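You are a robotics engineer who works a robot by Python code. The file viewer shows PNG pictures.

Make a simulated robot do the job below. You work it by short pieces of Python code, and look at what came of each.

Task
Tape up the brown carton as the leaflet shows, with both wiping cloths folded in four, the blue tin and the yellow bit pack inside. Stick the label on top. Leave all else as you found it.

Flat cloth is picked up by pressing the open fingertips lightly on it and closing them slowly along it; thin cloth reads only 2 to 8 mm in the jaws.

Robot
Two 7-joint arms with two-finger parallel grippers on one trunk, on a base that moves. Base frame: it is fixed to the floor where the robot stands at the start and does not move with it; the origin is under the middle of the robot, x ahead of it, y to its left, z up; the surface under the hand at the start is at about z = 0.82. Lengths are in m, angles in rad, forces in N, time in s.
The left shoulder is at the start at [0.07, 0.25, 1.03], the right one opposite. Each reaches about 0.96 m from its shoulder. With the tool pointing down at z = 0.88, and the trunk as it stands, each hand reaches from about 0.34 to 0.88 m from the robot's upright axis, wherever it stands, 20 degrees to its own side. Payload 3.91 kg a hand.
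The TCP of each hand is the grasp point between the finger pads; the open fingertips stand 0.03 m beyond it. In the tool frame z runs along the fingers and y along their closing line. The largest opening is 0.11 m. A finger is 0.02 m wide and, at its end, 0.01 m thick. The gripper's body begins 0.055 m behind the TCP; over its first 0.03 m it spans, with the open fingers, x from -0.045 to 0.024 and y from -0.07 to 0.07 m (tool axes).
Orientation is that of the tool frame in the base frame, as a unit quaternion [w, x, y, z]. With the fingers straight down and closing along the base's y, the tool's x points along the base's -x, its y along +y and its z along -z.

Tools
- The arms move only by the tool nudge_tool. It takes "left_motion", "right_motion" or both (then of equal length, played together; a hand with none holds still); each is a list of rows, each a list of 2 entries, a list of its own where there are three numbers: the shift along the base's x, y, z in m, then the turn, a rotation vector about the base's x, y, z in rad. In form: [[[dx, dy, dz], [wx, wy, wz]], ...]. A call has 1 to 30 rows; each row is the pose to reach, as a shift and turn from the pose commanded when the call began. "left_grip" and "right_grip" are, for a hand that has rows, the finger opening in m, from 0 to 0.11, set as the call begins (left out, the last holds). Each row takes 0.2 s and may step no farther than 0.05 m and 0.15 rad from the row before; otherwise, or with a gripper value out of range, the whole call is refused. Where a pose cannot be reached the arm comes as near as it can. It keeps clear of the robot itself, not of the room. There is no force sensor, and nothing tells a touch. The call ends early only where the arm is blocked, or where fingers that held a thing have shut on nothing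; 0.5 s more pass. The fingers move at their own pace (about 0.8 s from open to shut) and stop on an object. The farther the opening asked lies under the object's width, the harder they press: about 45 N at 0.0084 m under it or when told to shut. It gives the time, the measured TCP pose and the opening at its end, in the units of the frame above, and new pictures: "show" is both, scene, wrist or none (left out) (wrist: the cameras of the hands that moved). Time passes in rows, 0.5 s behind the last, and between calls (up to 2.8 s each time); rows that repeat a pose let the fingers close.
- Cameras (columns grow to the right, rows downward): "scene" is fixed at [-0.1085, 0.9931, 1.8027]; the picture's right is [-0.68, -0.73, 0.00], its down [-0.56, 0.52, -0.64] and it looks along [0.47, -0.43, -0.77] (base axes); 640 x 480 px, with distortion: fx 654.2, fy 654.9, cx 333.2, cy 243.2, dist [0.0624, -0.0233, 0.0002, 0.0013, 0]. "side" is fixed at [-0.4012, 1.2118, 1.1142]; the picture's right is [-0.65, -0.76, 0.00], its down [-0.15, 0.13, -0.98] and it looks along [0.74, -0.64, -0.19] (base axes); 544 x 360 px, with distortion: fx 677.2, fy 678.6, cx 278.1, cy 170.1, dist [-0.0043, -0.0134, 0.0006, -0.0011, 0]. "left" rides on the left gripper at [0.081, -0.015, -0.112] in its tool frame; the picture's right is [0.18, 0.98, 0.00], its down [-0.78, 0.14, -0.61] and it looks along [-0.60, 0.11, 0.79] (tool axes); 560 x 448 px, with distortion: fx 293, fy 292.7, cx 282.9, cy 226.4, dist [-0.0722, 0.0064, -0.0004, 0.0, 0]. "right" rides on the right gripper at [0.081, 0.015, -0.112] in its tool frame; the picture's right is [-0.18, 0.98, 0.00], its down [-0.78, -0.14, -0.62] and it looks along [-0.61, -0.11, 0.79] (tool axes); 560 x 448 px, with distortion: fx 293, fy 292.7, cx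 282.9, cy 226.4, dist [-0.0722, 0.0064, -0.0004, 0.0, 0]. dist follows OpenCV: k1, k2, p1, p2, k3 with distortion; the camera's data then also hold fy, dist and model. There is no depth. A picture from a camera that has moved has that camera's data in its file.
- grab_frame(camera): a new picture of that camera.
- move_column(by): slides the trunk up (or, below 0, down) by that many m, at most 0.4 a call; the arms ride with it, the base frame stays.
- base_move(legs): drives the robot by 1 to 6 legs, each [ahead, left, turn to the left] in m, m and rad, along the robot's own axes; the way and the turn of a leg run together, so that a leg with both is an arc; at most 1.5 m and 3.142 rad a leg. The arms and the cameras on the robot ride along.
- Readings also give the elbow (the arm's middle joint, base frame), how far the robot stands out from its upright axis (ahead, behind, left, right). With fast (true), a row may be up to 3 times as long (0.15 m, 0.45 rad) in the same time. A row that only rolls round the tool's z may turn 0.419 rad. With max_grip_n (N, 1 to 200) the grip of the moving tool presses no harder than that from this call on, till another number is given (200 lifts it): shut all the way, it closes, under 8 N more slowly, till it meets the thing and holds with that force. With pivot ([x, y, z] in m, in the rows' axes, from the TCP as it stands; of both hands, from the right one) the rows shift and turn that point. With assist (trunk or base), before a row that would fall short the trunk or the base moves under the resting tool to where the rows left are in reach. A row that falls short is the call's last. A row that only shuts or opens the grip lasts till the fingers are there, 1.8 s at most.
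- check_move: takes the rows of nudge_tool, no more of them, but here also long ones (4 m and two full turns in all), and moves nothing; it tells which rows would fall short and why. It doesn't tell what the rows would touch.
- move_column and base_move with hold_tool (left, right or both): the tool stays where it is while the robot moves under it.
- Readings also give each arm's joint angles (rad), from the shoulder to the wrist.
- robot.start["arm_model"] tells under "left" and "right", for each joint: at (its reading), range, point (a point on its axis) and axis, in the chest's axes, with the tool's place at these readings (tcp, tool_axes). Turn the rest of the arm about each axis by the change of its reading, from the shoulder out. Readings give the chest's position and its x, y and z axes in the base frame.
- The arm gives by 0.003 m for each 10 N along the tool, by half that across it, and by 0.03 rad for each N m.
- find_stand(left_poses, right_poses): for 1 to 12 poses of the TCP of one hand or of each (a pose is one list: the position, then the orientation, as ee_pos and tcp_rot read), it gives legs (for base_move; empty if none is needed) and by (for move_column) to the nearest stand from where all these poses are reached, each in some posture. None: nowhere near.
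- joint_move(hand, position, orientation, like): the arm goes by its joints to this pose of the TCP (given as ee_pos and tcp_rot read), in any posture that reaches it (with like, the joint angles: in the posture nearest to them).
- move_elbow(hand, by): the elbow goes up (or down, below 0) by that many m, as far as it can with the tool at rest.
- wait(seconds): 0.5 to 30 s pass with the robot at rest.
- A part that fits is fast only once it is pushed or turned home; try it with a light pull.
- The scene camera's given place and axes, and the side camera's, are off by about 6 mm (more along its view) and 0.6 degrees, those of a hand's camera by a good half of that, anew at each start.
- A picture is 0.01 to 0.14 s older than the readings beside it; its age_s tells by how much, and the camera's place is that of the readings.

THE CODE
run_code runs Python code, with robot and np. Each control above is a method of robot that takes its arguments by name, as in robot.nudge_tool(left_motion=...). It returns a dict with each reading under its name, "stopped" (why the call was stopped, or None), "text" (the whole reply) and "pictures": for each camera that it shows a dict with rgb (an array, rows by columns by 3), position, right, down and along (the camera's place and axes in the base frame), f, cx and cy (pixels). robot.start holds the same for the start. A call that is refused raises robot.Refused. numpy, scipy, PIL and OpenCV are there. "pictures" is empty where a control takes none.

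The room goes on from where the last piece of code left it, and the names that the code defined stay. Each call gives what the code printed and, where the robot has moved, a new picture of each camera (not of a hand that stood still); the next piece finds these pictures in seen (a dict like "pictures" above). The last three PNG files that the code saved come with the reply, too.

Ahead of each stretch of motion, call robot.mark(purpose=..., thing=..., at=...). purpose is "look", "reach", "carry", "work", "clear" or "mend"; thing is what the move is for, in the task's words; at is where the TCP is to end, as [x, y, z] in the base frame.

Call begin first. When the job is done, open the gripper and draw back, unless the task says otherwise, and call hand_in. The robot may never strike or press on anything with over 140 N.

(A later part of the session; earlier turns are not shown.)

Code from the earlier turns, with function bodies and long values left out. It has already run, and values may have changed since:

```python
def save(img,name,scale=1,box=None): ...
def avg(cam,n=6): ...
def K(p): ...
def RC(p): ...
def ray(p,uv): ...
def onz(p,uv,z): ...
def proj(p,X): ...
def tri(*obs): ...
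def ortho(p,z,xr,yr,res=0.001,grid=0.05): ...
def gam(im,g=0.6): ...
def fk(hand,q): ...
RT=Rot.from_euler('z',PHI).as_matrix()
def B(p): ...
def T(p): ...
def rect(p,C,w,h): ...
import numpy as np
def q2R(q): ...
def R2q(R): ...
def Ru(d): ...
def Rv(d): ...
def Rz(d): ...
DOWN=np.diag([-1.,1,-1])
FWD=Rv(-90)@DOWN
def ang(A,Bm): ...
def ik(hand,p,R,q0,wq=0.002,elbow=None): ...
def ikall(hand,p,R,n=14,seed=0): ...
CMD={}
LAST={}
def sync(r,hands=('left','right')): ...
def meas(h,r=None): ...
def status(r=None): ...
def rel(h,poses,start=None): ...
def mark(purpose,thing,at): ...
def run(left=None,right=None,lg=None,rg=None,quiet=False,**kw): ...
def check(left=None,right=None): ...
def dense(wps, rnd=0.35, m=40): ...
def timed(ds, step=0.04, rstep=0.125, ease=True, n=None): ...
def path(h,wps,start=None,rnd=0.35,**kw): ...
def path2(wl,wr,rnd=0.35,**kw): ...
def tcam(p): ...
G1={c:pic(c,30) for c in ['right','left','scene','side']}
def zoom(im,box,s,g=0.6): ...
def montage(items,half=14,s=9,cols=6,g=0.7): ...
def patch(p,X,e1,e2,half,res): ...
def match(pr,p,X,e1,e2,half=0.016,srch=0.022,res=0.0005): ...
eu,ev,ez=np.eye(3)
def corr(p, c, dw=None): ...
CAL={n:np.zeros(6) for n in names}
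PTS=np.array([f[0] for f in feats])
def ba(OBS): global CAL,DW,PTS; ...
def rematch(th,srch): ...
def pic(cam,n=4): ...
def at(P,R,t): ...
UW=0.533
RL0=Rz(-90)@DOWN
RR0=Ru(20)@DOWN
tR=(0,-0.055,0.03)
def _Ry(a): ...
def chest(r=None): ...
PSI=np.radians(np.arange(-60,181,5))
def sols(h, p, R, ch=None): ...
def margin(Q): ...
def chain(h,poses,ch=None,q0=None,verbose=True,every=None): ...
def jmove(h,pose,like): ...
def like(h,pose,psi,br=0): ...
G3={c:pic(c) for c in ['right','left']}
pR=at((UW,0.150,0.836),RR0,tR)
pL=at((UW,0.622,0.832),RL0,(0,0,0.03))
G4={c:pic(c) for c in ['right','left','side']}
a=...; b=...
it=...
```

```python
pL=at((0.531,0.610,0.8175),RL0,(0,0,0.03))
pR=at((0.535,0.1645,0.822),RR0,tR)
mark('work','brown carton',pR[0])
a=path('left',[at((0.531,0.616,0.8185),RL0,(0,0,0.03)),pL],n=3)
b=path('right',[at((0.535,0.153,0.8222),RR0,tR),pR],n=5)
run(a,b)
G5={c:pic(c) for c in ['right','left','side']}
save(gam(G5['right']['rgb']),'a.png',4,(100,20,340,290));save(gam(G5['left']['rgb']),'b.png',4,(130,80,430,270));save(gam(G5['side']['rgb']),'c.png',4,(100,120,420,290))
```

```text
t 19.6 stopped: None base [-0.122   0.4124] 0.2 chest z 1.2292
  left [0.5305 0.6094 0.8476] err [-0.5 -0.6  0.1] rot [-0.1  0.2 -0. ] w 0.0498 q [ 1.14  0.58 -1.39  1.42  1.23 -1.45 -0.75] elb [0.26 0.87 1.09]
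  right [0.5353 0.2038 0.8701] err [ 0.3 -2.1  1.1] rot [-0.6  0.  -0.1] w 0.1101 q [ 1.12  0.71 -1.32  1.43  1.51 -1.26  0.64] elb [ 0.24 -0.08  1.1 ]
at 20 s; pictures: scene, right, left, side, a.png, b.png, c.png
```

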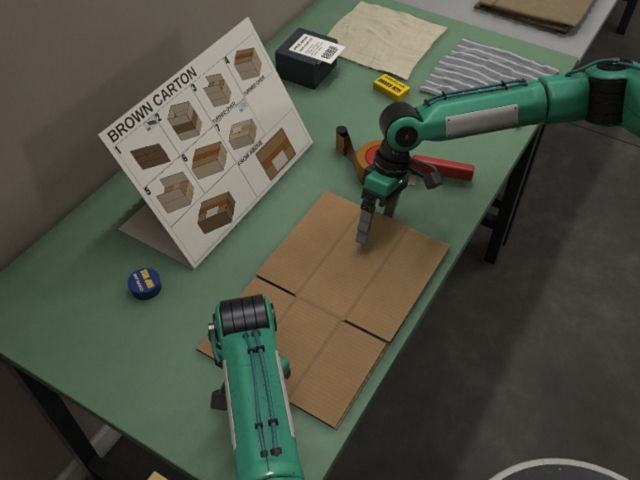

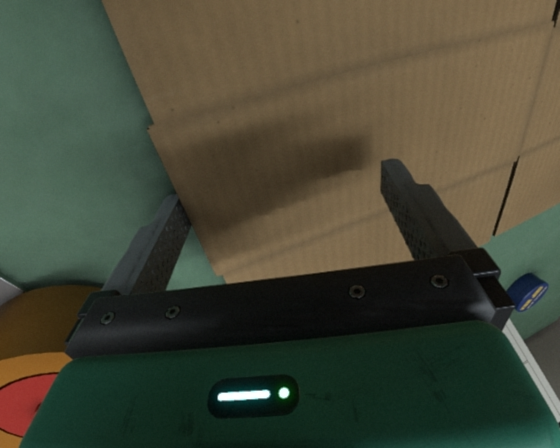

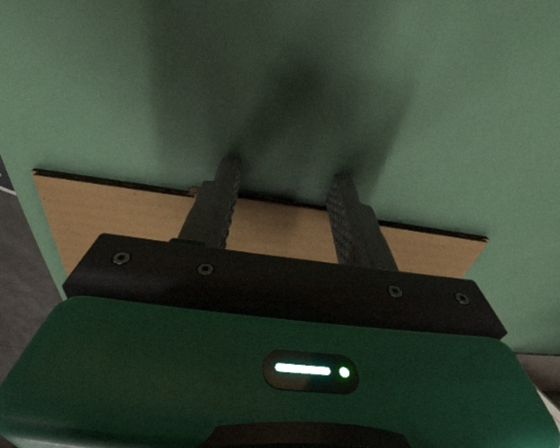

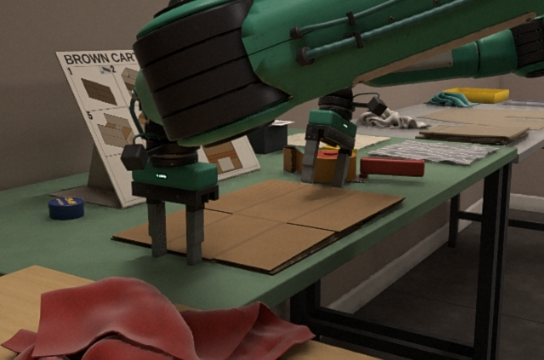

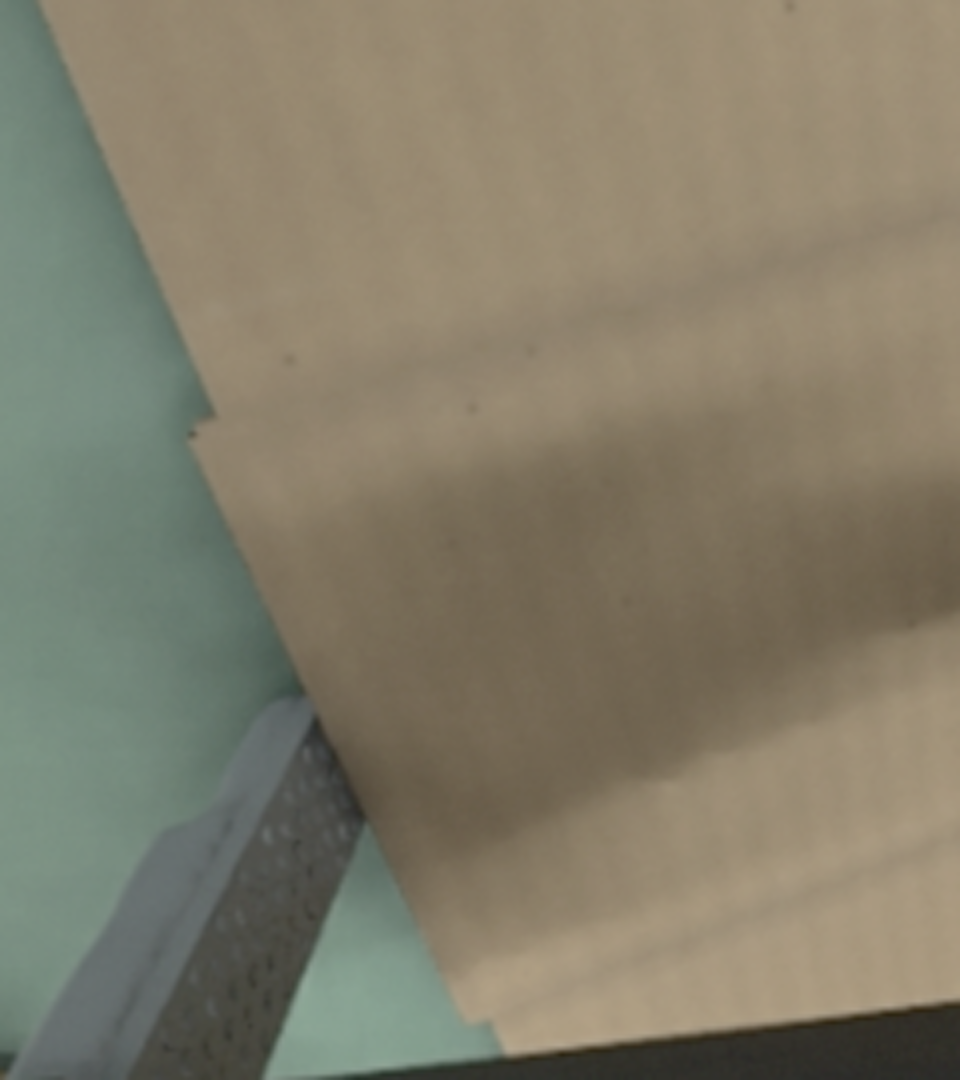

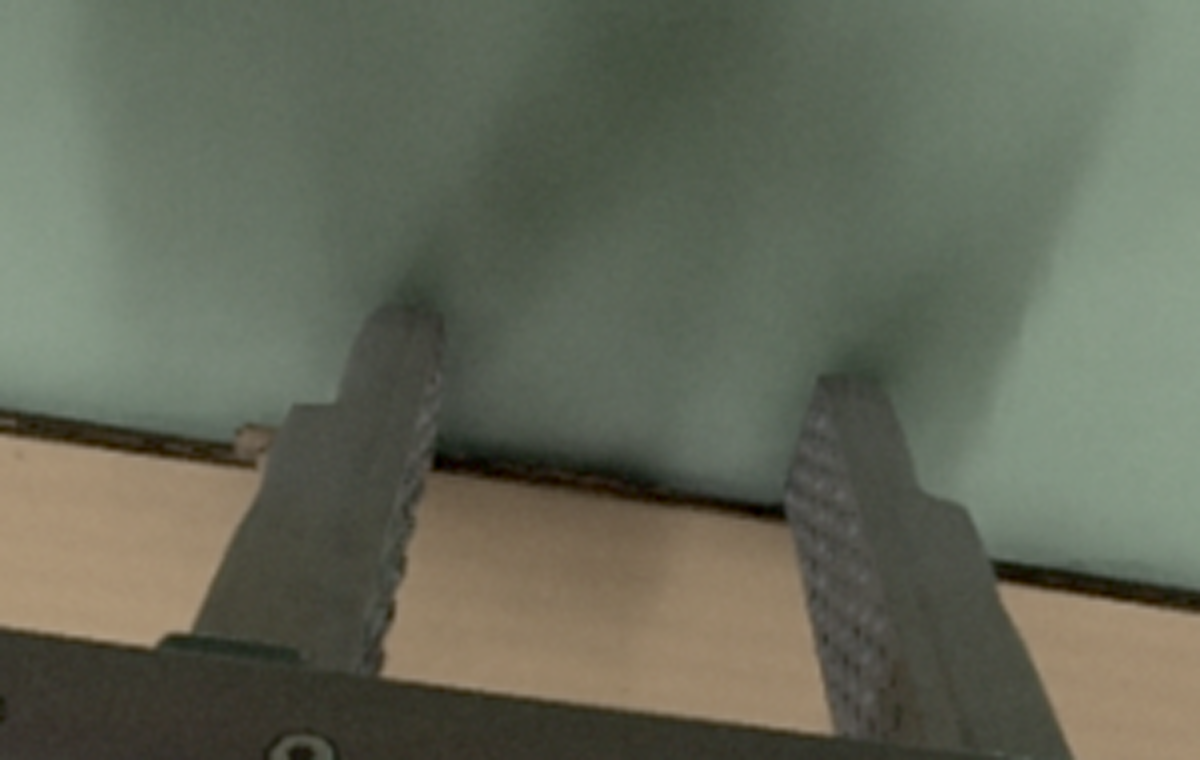

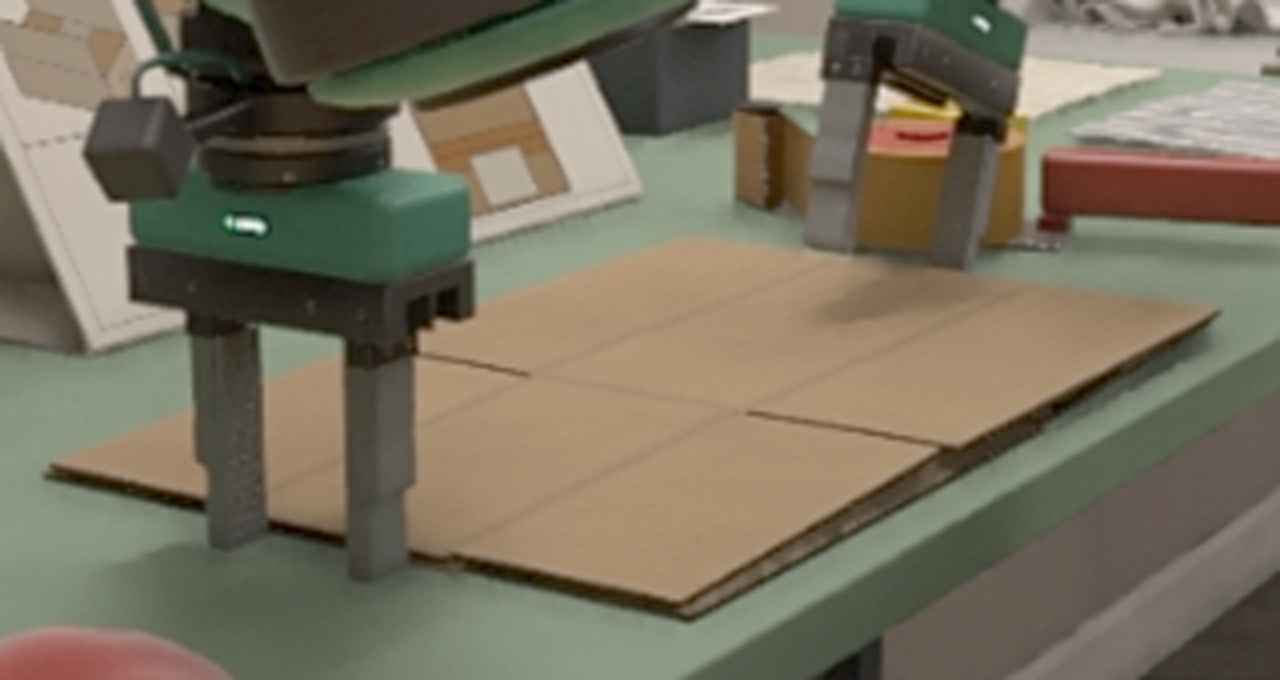

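```python
Wd=0.18;th0=np.radians(2.5)
def arcR(deg,lean,slack=0.0,v0=0.169):
    t=np.radians(deg)
    return at((0.535,v0+Wd*(np.cos(th0)-np.cos(t))+slack*np.cos(t),0.8235+Wd*(np.sin(t)-np.sin(th0))-slack*np.sin(t)),Ru(lean)@DOWN,tR)
b=[arcR(2.5,20),arcR(4,20.5),arcR(7,22),arcR(11,24),arcR(16,26.5),arcR(21,29),arcR(25,31)]
mark('work','brown carton',b[-1][0])
run(None,b)
```

```text
t 21.5 stopped: None base [-0.122   0.4124] 0.2 chest z 1.2304
  left [0.5313 0.6144 0.8478] err [0.3 4.4 0.3] rot [ 0.4  0.2 -0.2] w 0.0498 q [ 1.14  0.58 -1.4   1.41  1.23 -1.46 -0.76] elb [0.26 0.87 1.09]
  right [0.536  0.2121 0.9457] err [ 1.  -5.3 -0.1] rot [-1.1  0.1 -0.1] w 0.1101 q [ 1.14  0.76 -1.22  1.48  1.68 -1.27  0.61] elb [ 0.23 -0.1   1.11]
at 21 s; pictures: scene, right, left, side
```

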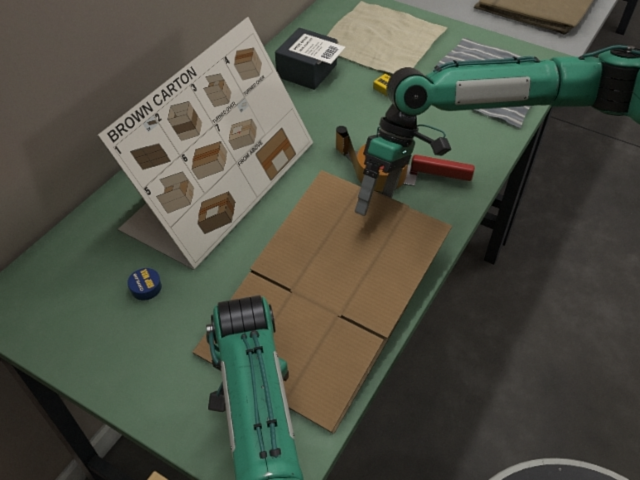

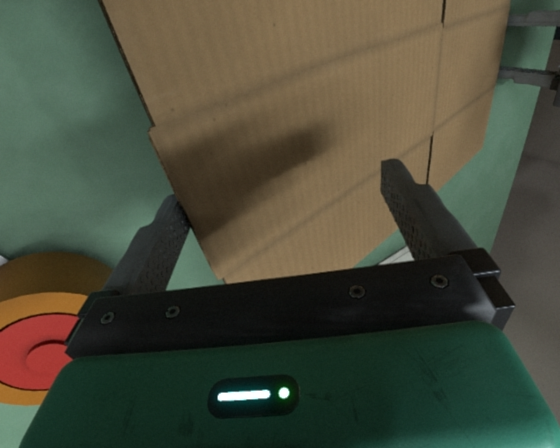

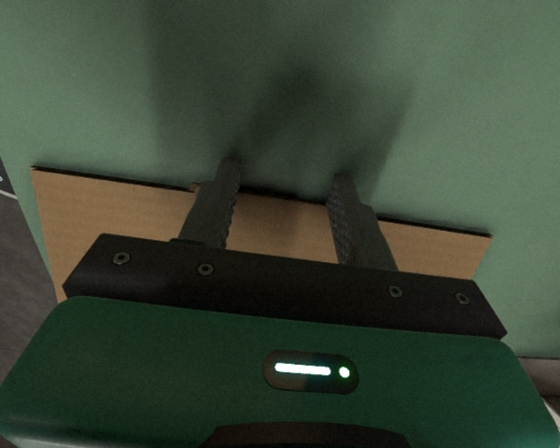

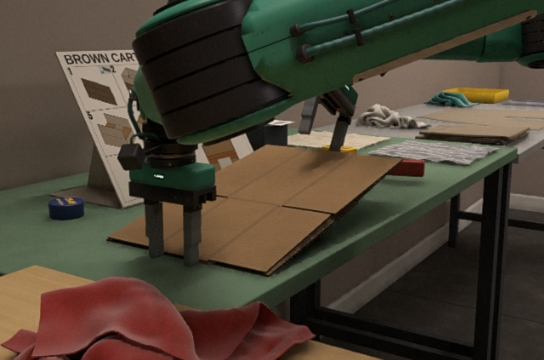

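```python
G6={c:pic(c,8) for c in ['right','left','side','scene']}
save(gam(G6['side']['rgb']),'a.png',5,(100,130,420,290));save(gam(G6['scene']['rgb']),'b.png',5,(240,200,470,440));save(gam(G6['right']['rgb']),'c.png',3,(80,0,560,290))
```

```text
at 21 s; pictures: a.png, b.png, c.png
```

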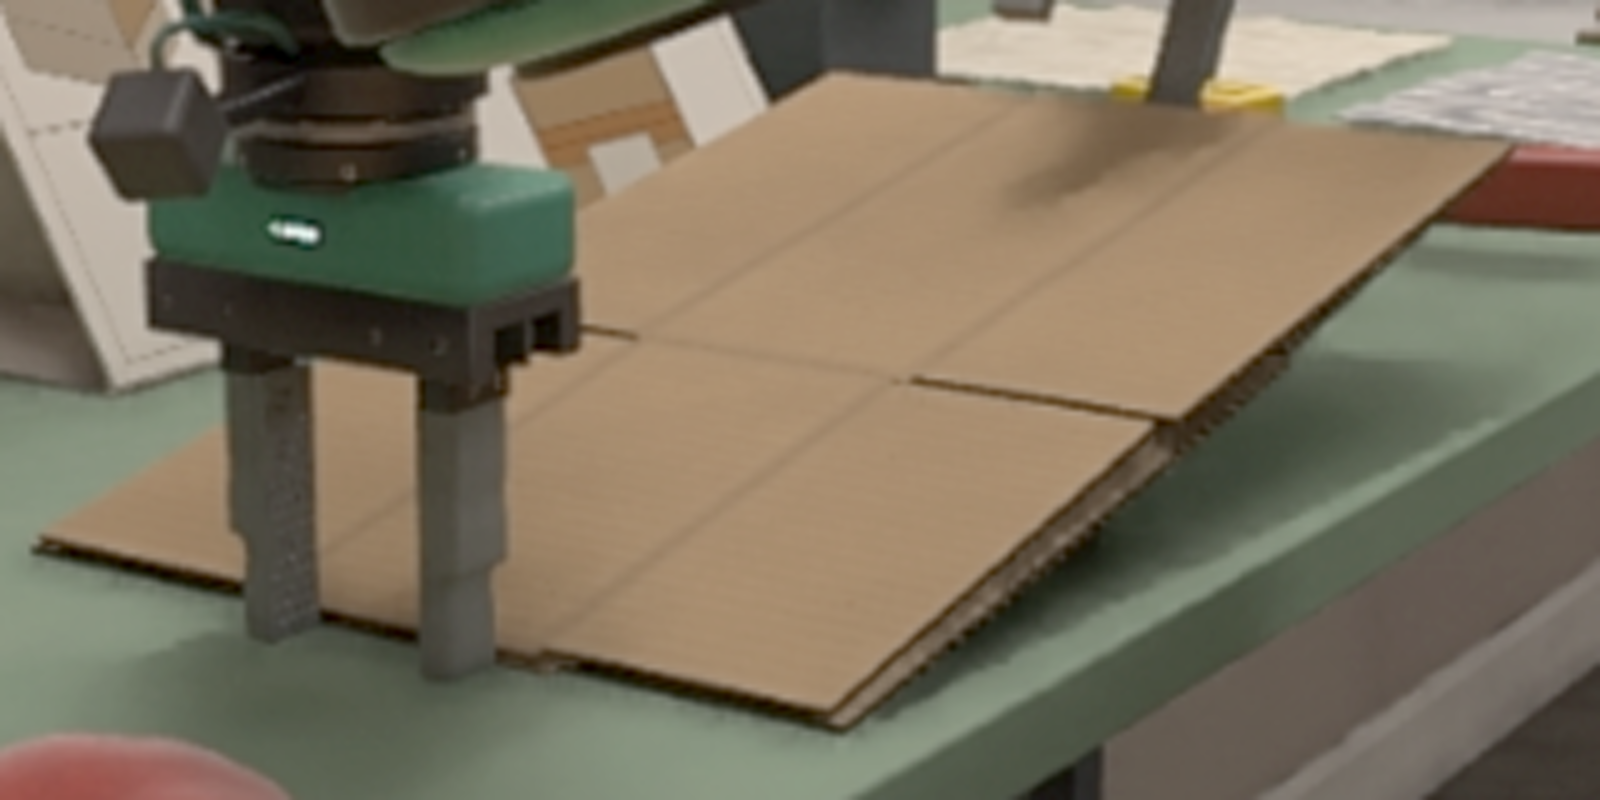

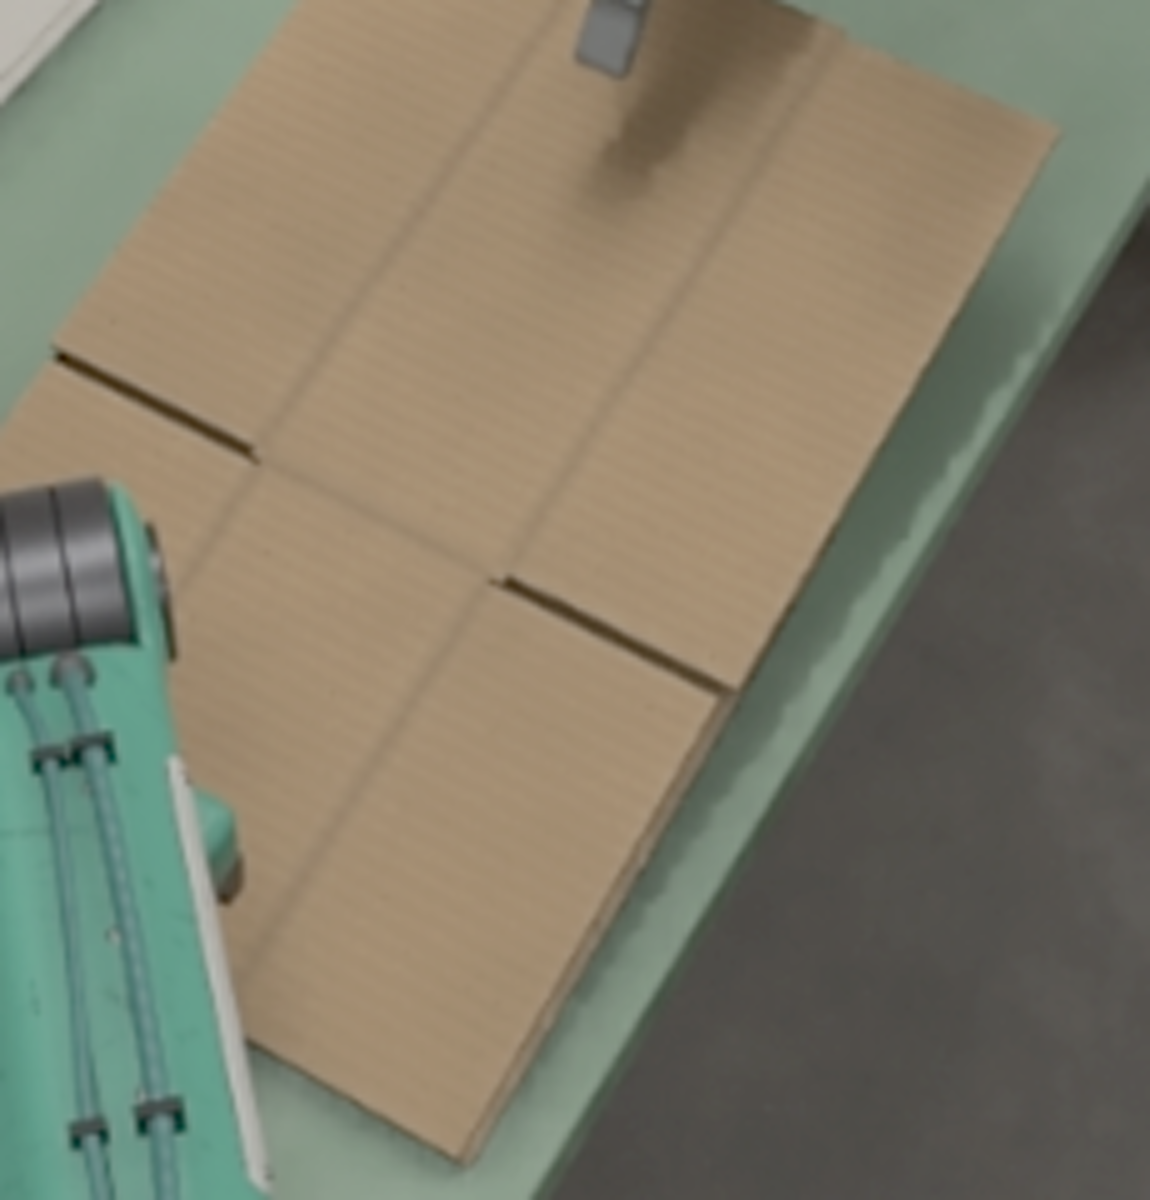

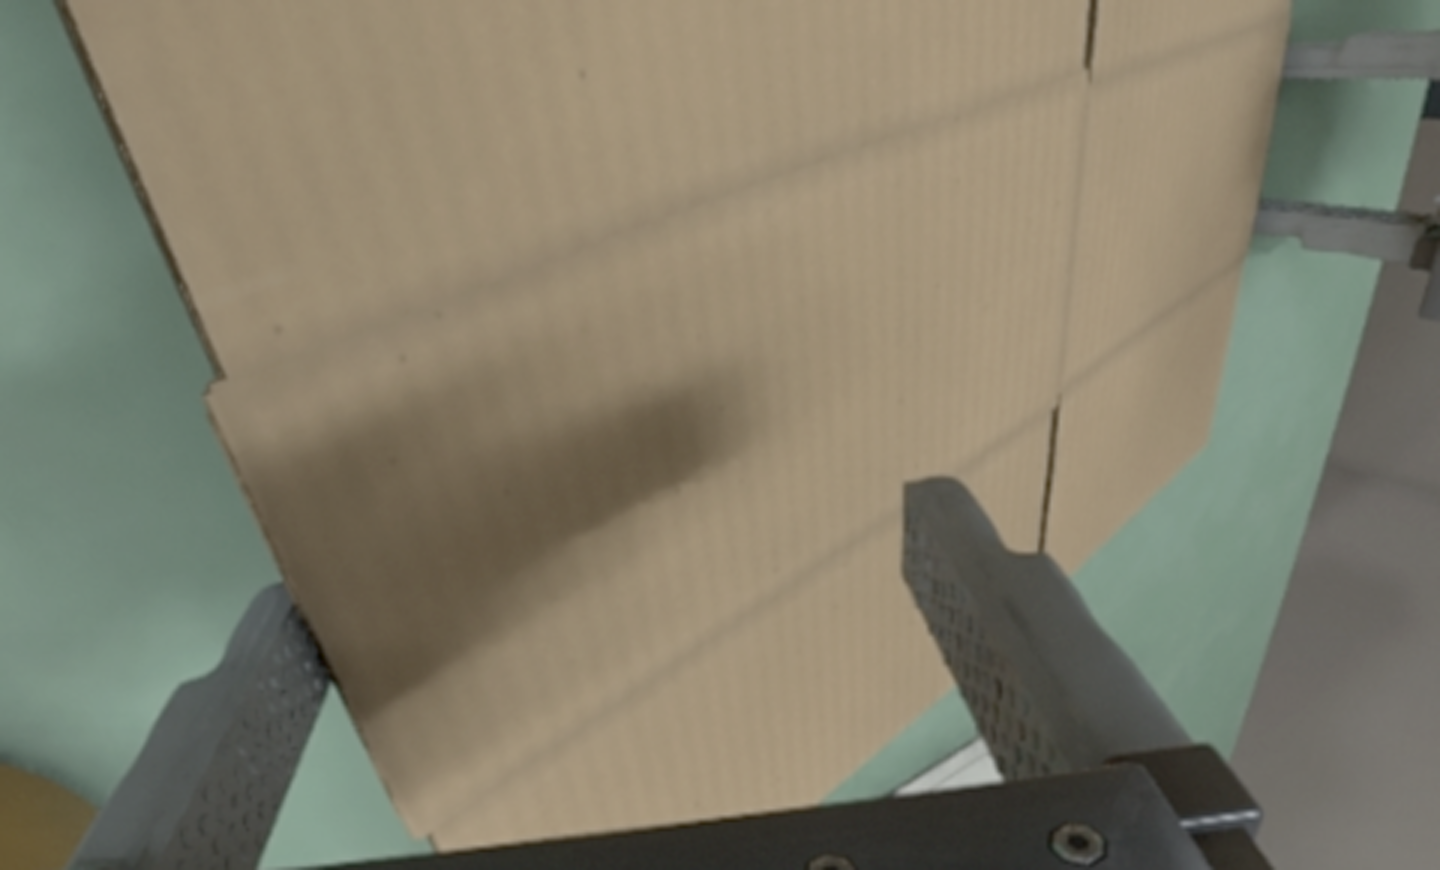

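```python
RF=Rv(-90)@RL0
print(RF)
pm,Rm=meas('right');tipm=pm+Rm@np.array(tR);print('tip meas',tipm,'cmd',CMD['right'][0]+CMD['right'][1]@np.array(tR))
Lc=[((0.456,0.61,0.8475),RL0),((0.44,0.62,0.89),RL0),((0.27,0.52,0.89),Rv(-60)@RL0),((0.265,0.44,0.841),RF),((0.325,0.44,0.841),RF),((0.325,0.47,0.86),RF),((0.325,0.53,0.93),Ru(-45)@RF),((0.325,0.60,0.96),FWD),((0.40,0.58,1.06),Rv(45)@FWD),((0.52,0.55,1.09),DOWN)]
Rc=[at((0.46,0.1675,0.8235),RR0,tR),((0.44,0.19,0.92),RR0),((0.28,0.19,0.90),Rv(-60)@Rz(-60)@DOWN),((0.265,0.185,0.826),RF),((0.325,0.185,0.826),RF),((0.325,0.25,0.826),RF),((0.325,0.28,0.885),Ru(-45)@RF),((0.325,0.345,0.91),FWD),((0.38,0.32,1.02),Rv(45)@FWD),((0.47,0.295,1.09),DOWN)]
for h,C_ in (('left',Lc),('right',Rc)):
    C_=[(np.array(p),R) for p,R in C_]
    chain(h,path(h,C_),q0=np.array(LAST['r'][h+'_joint angles']))
    print(robot.check_move(**{h+'_motion':rel(h,C_)})['text'])
```

```text
[[-0.  0.  1.]
 [ 1.  0.  0.]
 [-0.  1. -0.]]
tip meas [0.5358 0.1793 0.8923] cmd [0.535  0.1857 0.8917]
left branch None cost 9.9 min margin 0.03 at 33
    0 [0.51 0.61 0.85] [ 1.13  0.61 -1.4   1.49  1.22 -1.45 -0.71] psi 80 el [0.26 0.88 1.09]
    5 [0.39 0.59 0.89] [ 1.05  0.8  -1.43  2.11  0.82 -1.46 -0.26] psi 80 el [0.2  0.94 1.09]
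    10 [0.29 0.53 0.89] [ 0.53  0.66 -1.43  2.38 -0.34 -1.66 -0.16] psi 55 el [0.12 0.9  0.95]
    15 [0.27 0.44 0.84] [ 0.24  0.43 -1.47  1.96 -1.3  -1.47  0.02] psi 29 el [0.04 0.81 0.87]
    20 [0.32 0.5  0.89] [ 0.35  0.56 -1.4   2.09 -1.14 -1.42  0.34] psi 45 el [0.07 0.86 0.9 ]
    25 [0.32 0.55 0.94] [ 0.7   0.72 -1.72  2.26 -0.97 -1.64  1.07] psi 70 el [0.15 0.91 0.99]
    30 [0.33 0.59 0.96] [ 1.01  0.83 -1.99  2.36 -0.83 -1.72  1.82] psi 90 el [0.18 0.95 1.07]
    35 [0.39 0.58 1.04] [ 1.41  0.85 -1.67  2.43  0.4  -1.55  1.63] psi 90 el [0.22 0.95 1.18]
    40 [0.47 0.56 1.08] [ 1.71  0.68 -1.66  1.91  1.38 -1.43  1.24] psi 95 el [0.27 0.9  1.27]
    43 [0.52 0.55 1.09] [ 1.85  0.51 -1.85  1.53  1.82 -1.44  0.97] psi 105 el [0.3  0.84 1.32]
every row is in reach
right branch None cost 12.8 min margin 0.04 at 13
    0 [0.52 0.22 0.93] [ 1.09  0.76 -1.18  1.52  1.62 -1.28  0.64] psi 75 el [ 0.22 -0.1   1.1 ]
    6 [0.4  0.19 0.91] [ 0.55  0.91 -0.73  2.08  1.08 -1.3   1.1 ] psi 65 el [ 0.1  -0.14  1.02]
    12 [0.31 0.19 0.9 ] [-0.14  0.76 -0.45  2.45  0.05 -1.15  1.73] psi 50 el [-0.07 -0.11  0.94]
    18 [0.27 0.19 0.85] [-0.65  0.23 -0.18  2.25 -0.87 -0.31  2.35] psi 10 el [-0.27  0.08  0.91]
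    24 [0.32 0.25 0.84] [-0.54 -0.28 -0.05  2.02 -0.94  0.12  2.1 ] psi -35 el [-0.23  0.28  0.89]
    30 [0.32 0.29 0.89] [-0.22  0.41 -0.73  2.13 -1.33 -0.83  2.12] psi 14 el [-0.12  0.02  0.86]
    36 [0.33 0.34 0.92] [ 0.39  0.55 -1.39  2.16 -1.05 -1.46  1.47] psi 45 el [ 0.09 -0.03  0.91]
    42 [0.38 0.32 1.02] [ 1.16  0.6  -1.42  2.32  0.45 -1.76  1.52] psi 75 el [ 0.26 -0.05  1.09]
    48 [0.46 0.3  1.09] [ 1.87  0.56 -1.84  1.76  1.75 -1.39  1.17] psi 105 el [ 0.29 -0.03  1.33]
    49 [0.47 0.3  1.09] [ 1.87  0.54 -1.84  1.71  1.81 -1.43  1.11] psi 105 el [ 0.29 -0.03  1.33]
right hand would fall short: row 6, 10 (row 6: the arm would meet the robot's body; short by 0.011 m and 0.0 rad; another posture of the arm reaches the last pose; with assist the robot looks for a place from which the rows are in reach)
at 21 s; pictures: scene, side
```

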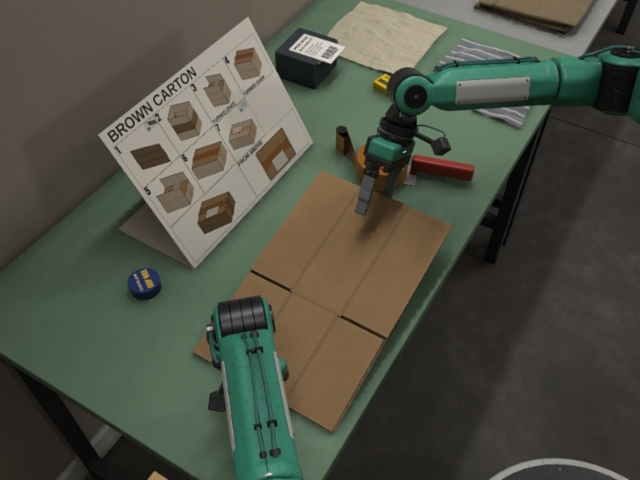

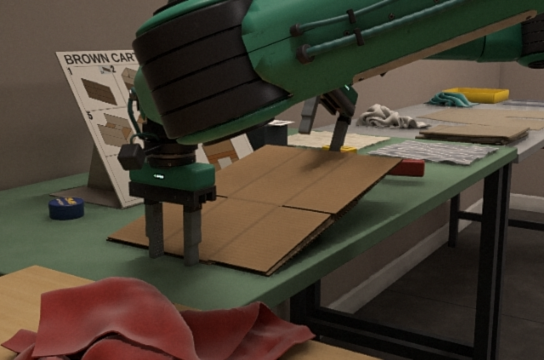

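```python
Av,Az=0.599,0.820
ch0=np.hypot(Av-0.1857,0.8917-Az);print('cmd chord',ch0)
def tilt(z,chord,lean): return at((0.535,Av-np.sqrt(chord**2-(z-Az)**2),z),Ru(lean)@DOWN,tR)
b=[tilt(0.883,ch0+0.0015,29.5),tilt(0.866,ch0+0.0035,26.5),tilt(0.848,ch0+0.006,23.5),tilt(0.832,ch0+0.008,21),tilt(0.8245,ch0+0.009,20)]
print([ (p+R@np.array(tR)).round(4) for p,R in b])
mark('mend','brown carton',b[-1][0])
run(None,b)
```

```text
cmd chord 0.41947321726184145
[array([0.535 , 0.1828, 0.883 ]), array([0.535 , 0.1785, 0.866 ]), array([0.535 , 0.1744, 0.848 ]), array([0.535 , 0.1717, 0.832 ]), array([0.535 , 0.1706, 0.8245])]
t 23.0 stopped: None base [-0.122   0.4124] 0.2 chest z 1.2306
  left [0.5312 0.6121 0.8477] err [0.2 2.1 0.2] rot [ 0.1  0.2 -0.2] w 0.0498 q [ 1.14  0.58 -1.4   1.41  1.23 -1.45 -0.75] elb [0.26 0.87 1.09]
  right [0.5348 0.2109 0.871 ] err [-0.2 -1.1 -0.5] rot [-0.  -0.1  0. ] w 0.1101 q [ 1.11  0.7  -1.31  1.43  1.5  -1.26  0.65] elb [ 0.24 -0.08  1.09]
at 23 s; pictures: scene, right, side
```

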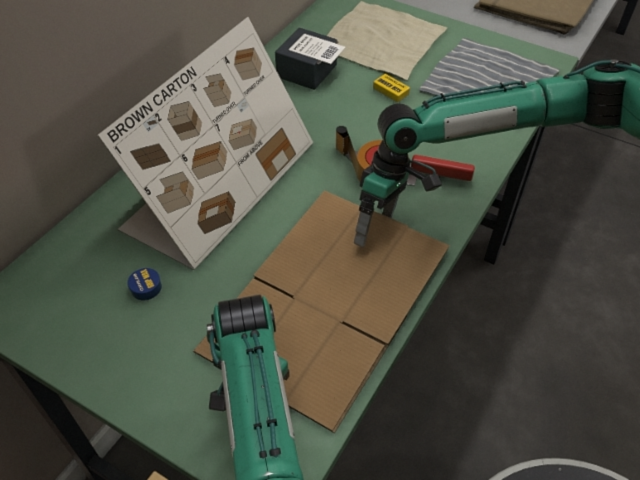

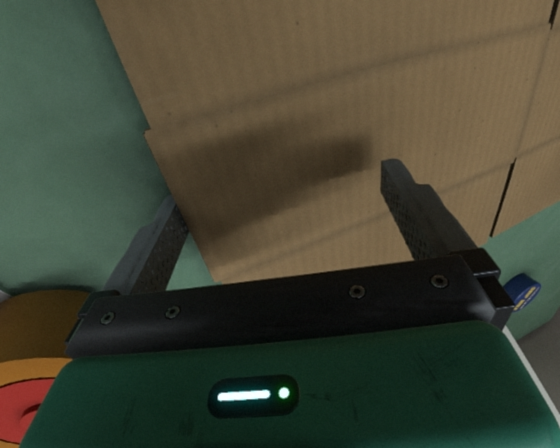

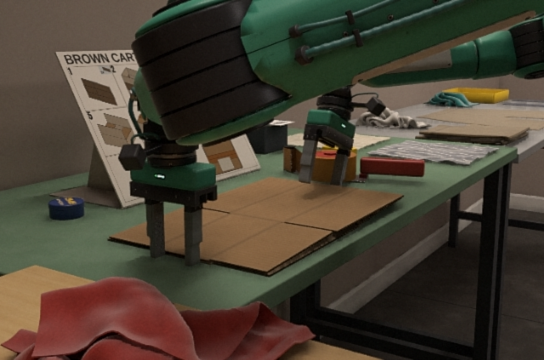

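```python
def bmove(legs,**kw):
    r0=LAST['r'];a=np.array(r0['robot x, y, heading'])
    r=robot.base_move(legs=legs,**kw);LAST['r']=r;b=np.array(r['robot x, y, heading'])
    if kw.get('hold_tool'):
        hold=('left','right') if kw['hold_tool']=='both' else (kw['hold_tool'],)
    else: hold=()
    dR=Rz(np.degrees(b[2]-a[2]));pa=T([a[0],a[1],0]);pb=T([b[0],b[1],0])
    for h in ('left','right'):
        if h not in hold: CMD[h]=(pb+dR@(CMD[h][0]-pa),dR@CMD[h][1])
    status(r);return r
mark('carry','brown carton',CMD['left'][0]-[0.075,0,0])
r=bmove([[-0.075,0,0]])
```

```text
t 24.4 stopped: None base [-0.1952  0.4154] 0.2 chest z 1.2303
  left [0.4572 0.6125 0.8477] err [-0.7 -0.4  0.2] rot [-0.1  0.1 -0. ] w 0.0498 q [ 1.14  0.58 -1.4   1.41  1.23 -1.45 -0.75] elb [0.19 0.87 1.09]
  right [0.4614 0.2114 0.8708] err [-0.5 -3.5 -0.7] rot [-0.1  0.   0.1] w 0.1101 q [ 1.11  0.7  -1.31  1.43  1.5  -1.26  0.65] elb [ 0.16 -0.08  1.09]
at 24 s; pictures: scene, right, left, side
```

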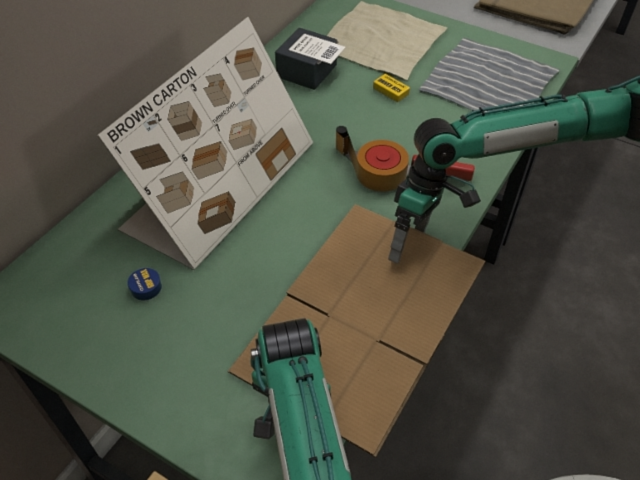

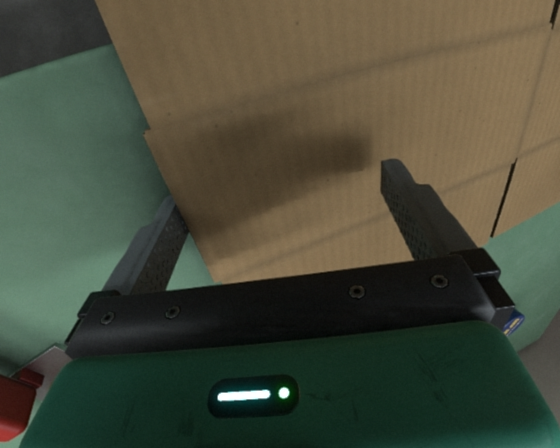

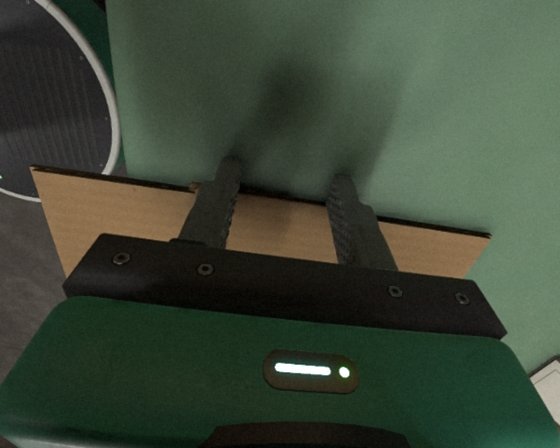

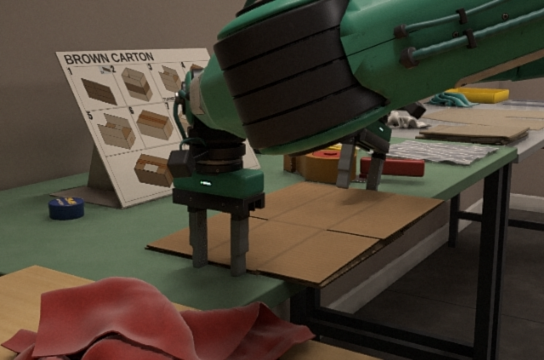

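```python
for h in ('left','right'): CMD[h]=(CMD[h][0]+np.array([-0.0007,-0.0025,0]),CMD[h][1])
def bmove(legs,**kw):
    m0={h:meas(h) for h in CMD};a=LAST['r']['robot x, y, heading'][2]
    r=robot.base_move(legs=legs,**kw);LAST['r']=r
    ht=kw.get('hold_tool');hold=('left','right') if ht=='both' else (ht,)
    for h in ('left','right'):
        if h not in hold:
            m=meas(h);dR=m[1]@m0[h][1].T;CMD[h]=(m[0]+dR@(CMD[h][0]-m0[h][0]),dR@CMD[h][1])
    status(r);return r
status()
Lc=[((0.457,0.618,0.852),RL0),((0.44,0.615,0.895),RL0),((0.27,0.52,0.895),Rv(-55)@RL0),((0.262,0.445,0.841),RF),((0.325,0.445,0.841),RF),((0.325,0.47,0.86),RF),((0.325,0.53,0.93),Ru(-45)@RF),((0.325,0.60,0.96),FWD),((0.40,0.58,1.06),Rv(45)@FWD),((0.50,0.55,1.09),DOWN)]
Rc=[at((0.461,0.156,0.826),RR0,tR),((0.44,0.19,0.925),RR0),((0.28,0.19,0.90),Rv(-55)@Rz(-60)@DOWN),((0.262,0.185,0.827),RF),((0.325,0.185,0.826),RF),((0.325,0.25,0.826),RF),((0.325,0.28,0.885),Ru(-45)@RF),((0.325,0.345,0.91),FWD),((0.38,0.32,1.02),Rv(45)@FWD),((0.45,0.295,1.09),DOWN)]
for h,C_ in (('left',Lc),('right',Rc)):
    C_=[(np.array(p),R) for p,R in C_]
    chain(h,path(h,C_),q0=np.array(LAST['r'][h+'_joint angles']))
    print(robot.check_move(**{h+'_motion':rel(h,C_)})['text'])
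```

```text
t 24.4 stopped: None base [-0.1952  0.4154] 0.2 chest z 1.2303
  left [0.4572 0.6125 0.8477] err [-0.   2.1  0.2] rot [-0.1  0.1 -0. ] w 0.0498 q [ 1.14  0.58 -1.4   1.41  1.23 -1.45 -0.75] elb [0.19 0.87 1.09]
  right [0.4614 0.2114 0.8708] err [ 0.2 -1.  -0.7] rot [-0.1  0.   0.1] w 0.1101 q [ 1.11  0.7  -1.31  1.43  1.5  -1.26  0.65] elb [ 0.16 -0.08  1.09]
left branch None cost 4.3 min margin 0.21 at 31
    0 [0.45 0.62 0.86] [ 1.16  0.6  -1.39  1.44  1.24 -1.47 -0.74] psi 80 el [0.19 0.87 1.1 ]
    5 [0.35 0.56 0.9 ] [ 1.08  0.73 -1.48  2.07  0.62 -1.42 -0.19] psi 80 el [0.15 0.92 1.08]
    10 [0.27 0.5  0.88] [ 0.65  0.59 -1.52  2.2  -0.46 -1.59 -0.06] psi 59 el [0.08 0.87 0.96]
    15 [0.32 0.45 0.84] [ 0.48  0.4  -1.45  1.79 -1.07 -1.38  0.11] psi 50 el [0.05 0.8  0.9 ]
    20 [0.32 0.51 0.91] [ 0.48  0.58 -1.35  2.02 -0.98 -1.34  0.52] psi 55 el [0.04 0.87 0.93]
    25 [0.32 0.56 0.94] [ 0.76  0.75 -1.6   2.15 -0.84 -1.47  1.26] psi 75 el [0.08 0.92 1.01]
    30 [0.34 0.6  0.98] [ 0.99  0.87 -1.66  2.28 -0.49 -1.45  1.7 ] psi 85 el [0.1  0.96 1.08]
    35 [0.4  0.58 1.05] [ 1.39  0.79 -1.48  2.15  0.67 -1.44  1.39] psi 85 el [0.17 0.94 1.18]
    40 [0.48 0.56 1.08] [ 1.84  0.52 -1.85  1.55  1.65 -1.33  1.  ] psi 105 el [0.22 0.85 1.32]
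    42 [0.5  0.55 1.09] [ 1.81  0.42 -1.84  1.3   1.82 -1.47  0.84] psi 105 el [0.24 0.81 1.31]
every row is in reach
right branch None cost 6.4 min margin 0.13 at 20
    0 [0.46 0.2  0.88] [ 1.12  0.73 -1.31  1.44  1.53 -1.26  0.63] psi 80 el [ 0.16 -0.09  1.1 ]
    6 [0.37 0.19 0.91] [ 0.49  0.84 -0.67  2.05  0.85 -1.25  1.29] psi 59 el [ 0.02 -0.12  0.99]
    12 [0.28 0.19 0.89] [-0.13  0.55 -0.42  2.33 -0.18 -1.15  1.81] psi 35 el [-0.15 -0.04  0.89]
    18 [0.27 0.19 0.83] [-0.48 -0.1   0.01  2.02 -1.26  0.06  2.74] psi -10 el [-0.29  0.2   0.87]
    24 [0.32 0.26 0.85] [-0.27  0.1  -0.35  1.95 -1.35 -0.38  2.53] psi 0 el [-0.21  0.13  0.84]
    30 [0.32 0.31 0.9 ] [ 0.08  0.44 -0.87  2.01 -1.14 -0.97  1.86] psi 29 el [-0.08  0.01  0.86]
    36 [0.34 0.34 0.95] [ 0.7   0.55 -1.36  2.15 -0.47 -1.5   1.41] psi 59 el [ 0.11 -0.03  0.96]
    42 [0.4  0.31 1.04] [ 1.53  0.61 -1.59  2.    0.97 -1.45  1.43] psi 90 el [ 0.22 -0.05  1.21]
    47 [0.45 0.3  1.09] [ 1.84  0.48 -1.84  1.51  1.82 -1.45  0.99] psi 105 el [ 0.23 -0.    1.32]
right hand would fall short: row 6, 7, 10 (row 6: the arm would meet the robot's body; short by 0.019 m and 0.0 rad; another posture of the arm reaches the last pose; with assist the robot looks for a place from which the rows are in reach)
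at 24 s; pictures: scene, side
```

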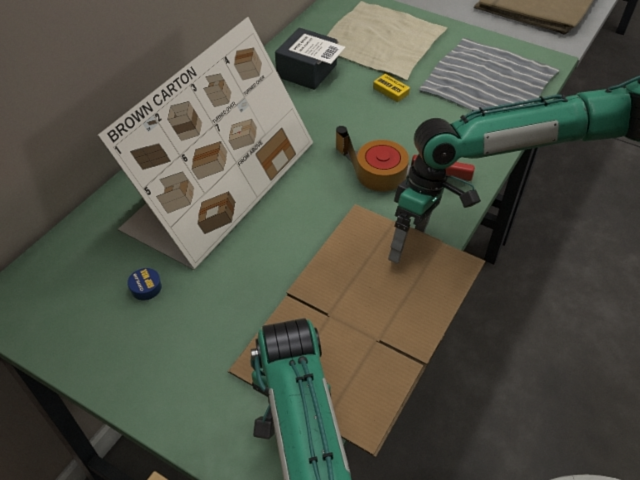

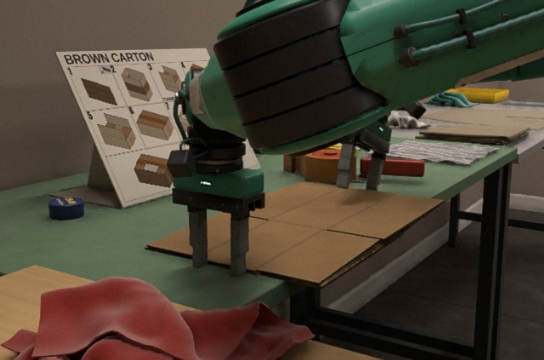

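```python
RFr=Rv(-90)@Rz(90)@DOWN;RUp=Ru(-90)@RFr
Rc=[at((0.461,0.156,0.826),RR0,tR),((0.44,0.19,0.925),RR0),((0.28,0.19,0.90),Rv(-55)@Rz(60)@DOWN),((0.262,0.185,0.827),RFr),((0.325,0.185,0.826),RFr),((0.325,0.26,0.826),RFr),((0.325,0.28,0.885),Ru(-45)@RFr),((0.325,0.345,0.91),RUp),((0.38,0.32,1.02),Rv(45)@RUp),((0.45,0.295,1.09),Rv(90)@RUp),((0.40,0.42,1.09),Rz(-90)@Rv(90)@RUp)]
Rc=[(np.array(p),R) for p,R in Rc]
chain('right',path('right',Rc),q0=np.array(LAST['r']['right_joint angles']))
print(robot.check_move(right_motion=rel('right',Rc))['text'])
```

```text
right branch None cost 4.7 min margin 0.18 at 14
    0 [0.46 0.2  0.88] [ 1.12  0.73 -1.31  1.44  1.53 -1.26  0.63] psi 80 el [ 0.16 -0.09  1.1 ]
    7 [0.37 0.19 0.91] [ 1.02  0.91 -1.3   2.04  0.86 -1.33  0.67] psi 80 el [ 0.1  -0.14  1.1 ]
    14 [0.28 0.19 0.89] [ 0.64  1.   -1.38  2.33 -0.19 -1.32  0.45] psi 80 el [ 0.02 -0.16  1.05]
    21 [0.3  0.18 0.83] [ 0.4   0.87 -1.41  1.95 -1.14 -1.25  0.4 ] psi 80 el [-0.01 -0.13  0.98]
    28 [0.32 0.28 0.87] [ 0.51  0.69 -1.43  1.98 -1.01 -1.33 -0.41] psi 65 el [ 0.04 -0.07  0.95]
    35 [0.33 0.33 0.91] [ 0.68  0.56 -1.57  2.01 -0.9  -1.5  -1.35] psi 65 el [ 0.1  -0.03  0.96]
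    42 [0.38 0.32 1.01] [ 1.34  0.61 -1.58  2.15  0.5  -1.54 -1.58] psi 85 el [ 0.21 -0.05  1.15]
    49 [0.44 0.31 1.08] [ 1.9   0.45 -1.93  1.53  1.87 -1.38 -2.1 ] psi 110 el [0.23 0.01 1.34]
    56 [0.42 0.37 1.09] [ 1.89  0.35 -1.89  1.54  1.88 -1.38 -1.13] psi 110 el [0.24 0.05 1.34]
    62 [0.4  0.42 1.09] [ 1.88  0.25 -1.85  1.53  1.88 -1.39 -0.36] psi 110 el [0.25 0.08 1.34]
right hand would fall short: row 8, 9, 10 (row 8: the arm would meet the robot's body; short by 0.009 m and 0.733 rad; another posture of the arm reaches the last pose; with assist the robot looks for a place from which the rows are in reach)
at 24 s; pictures: scene, side
```

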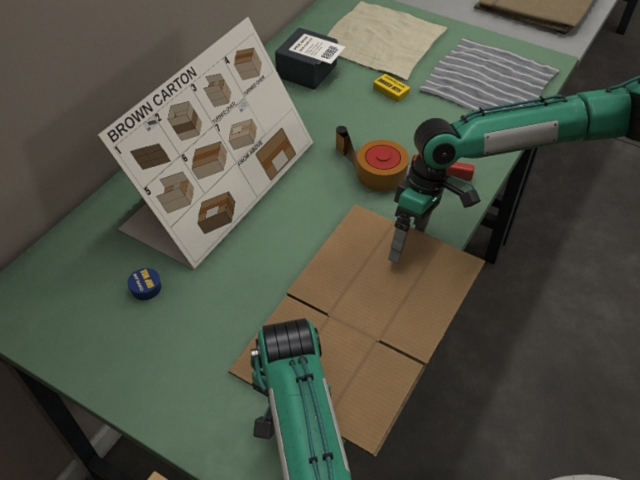

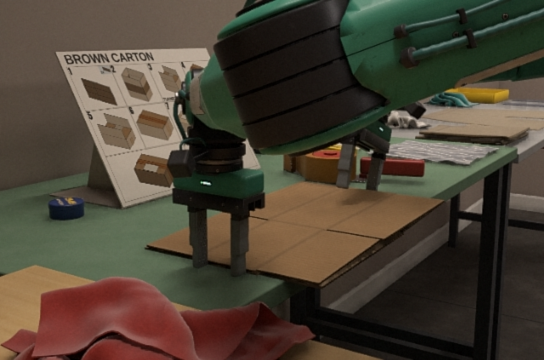

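```python
mark('reach','brown carton',(0.262,0.445,0.841))
a,b=path2([((0.457,0.620,0.853),RL0),((0.44,0.615,0.90),RL0),((0.265,0.52,0.90),Rv(-55)@RL0),((0.262,0.445,0.841),RF)],
          [at((0.461,0.152,0.827),RR0,tR),((0.44,0.19,0.93),RR0),((0.265,0.19,0.915),Rv(-55)@Rz(60)@DOWN),((0.262,0.185,0.827),RFr)])
def lowest(h,rows,w,umin):
    out=[]
    for p,R in rows:
        pts=[p+R@np.array(t) for t in [(sx*0.01,sy*(w/2+0.01),0.03) for sx in(-1,1) for sy in(-1,1)]+[(x,y,-0.055) for x in(-0.045,0.024) for y in(-0.07,0.07)]+[(0.10,0,-0.10)]]
        z=[q[2] for q in pts if q[0]>umin];out.append(round(min(z),3) if z else None)
    return out
print(len(a),lowest('left',a,0.05,0.305),lowest('right',b,0.11,0.305));check(a,b)
```

```text
22 [np.float64(0.827), np.float64(0.852), np.float64(0.867), np.float64(0.866), np.float64(0.864), np.float64(0.861), np.float64(0.859), np.float64(0.858), np.float64(0.856), np.float64(0.855), np.float64(0.855), np.float64(0.903), np.float64(0.906), np.float64(0.906), np.float64(0.905), np.float64(0.903), None, None, None, None, None, None] [np.float64(0.828), np.float64(0.864), np.float64(0.879), np.float64(0.883), np.float64(0.886), np.float64(0.889), np.float64(0.892), np.float64(0.885), np.float64(0.879), np.float64(0.872), np.float64(0.875), np.float64(0.922), np.float64(0.928), np.float64(0.932), np.float64(0.933), np.float64(0.932), np.float64(0.928), np.float64(0.921), np.float64(0.914), None, None, None]
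every row is in reach
at 24 s; pictures: scene, side
```

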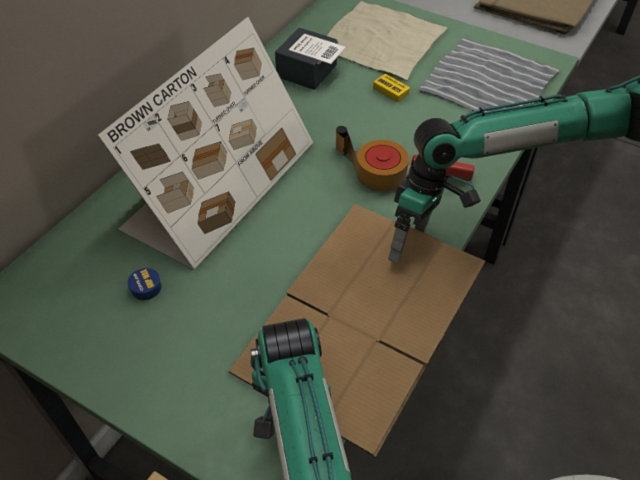

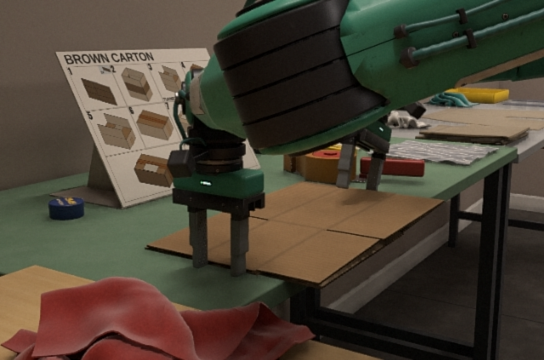

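```python
mark('clear','brown carton',(0.45,0.62,0.89))
run([((0.457,0.617,0.8485),RL0),((0.456,0.621,0.866),RL0),((0.448,0.619,0.895),RL0)],[at((0.461,0.162,0.8245),RR0,tR),at((0.460,0.154,0.842),RR0,tR),at((0.45,0.15,0.875),RR0,tR)],quiet=True)
mark('reach','brown carton',(0.262,0.445,0.841))
a,b=path2([((0.265,0.52,0.905),Rv(-55)@RL0),((0.262,0.445,0.841),RF)],
          [((0.265,0.19,0.915),Rv(-55)@Rz(60)@DOWN),((0.262,0.185,0.827),RFr)])
run(a,b,lg=0.03,rg=0.04)
```

```text
t 31.3 stopped: None base [-0.1954  0.4153] 0.2 chest z 1.2302
  left [0.2618 0.4451 0.8404] err [-0.2  0.1 -0.6] rot [-0.2  0.3  0. ] w 0.03 q [ 0.73  0.39 -1.88  1.88 -0.92 -1.74  0.25] elb [0.12 0.8  0.94]
  right [0.2619 0.185  0.8269] err [-0.1  0.  -0.1] rot [0.1 0.3 0.1] w 0.0402 q [ 0.81  0.85 -2.02  2.01 -1.03 -1.6   0.54] elb [ 0.07 -0.12  1.03]
at 31 s; pictures: scene, right, left, side
```

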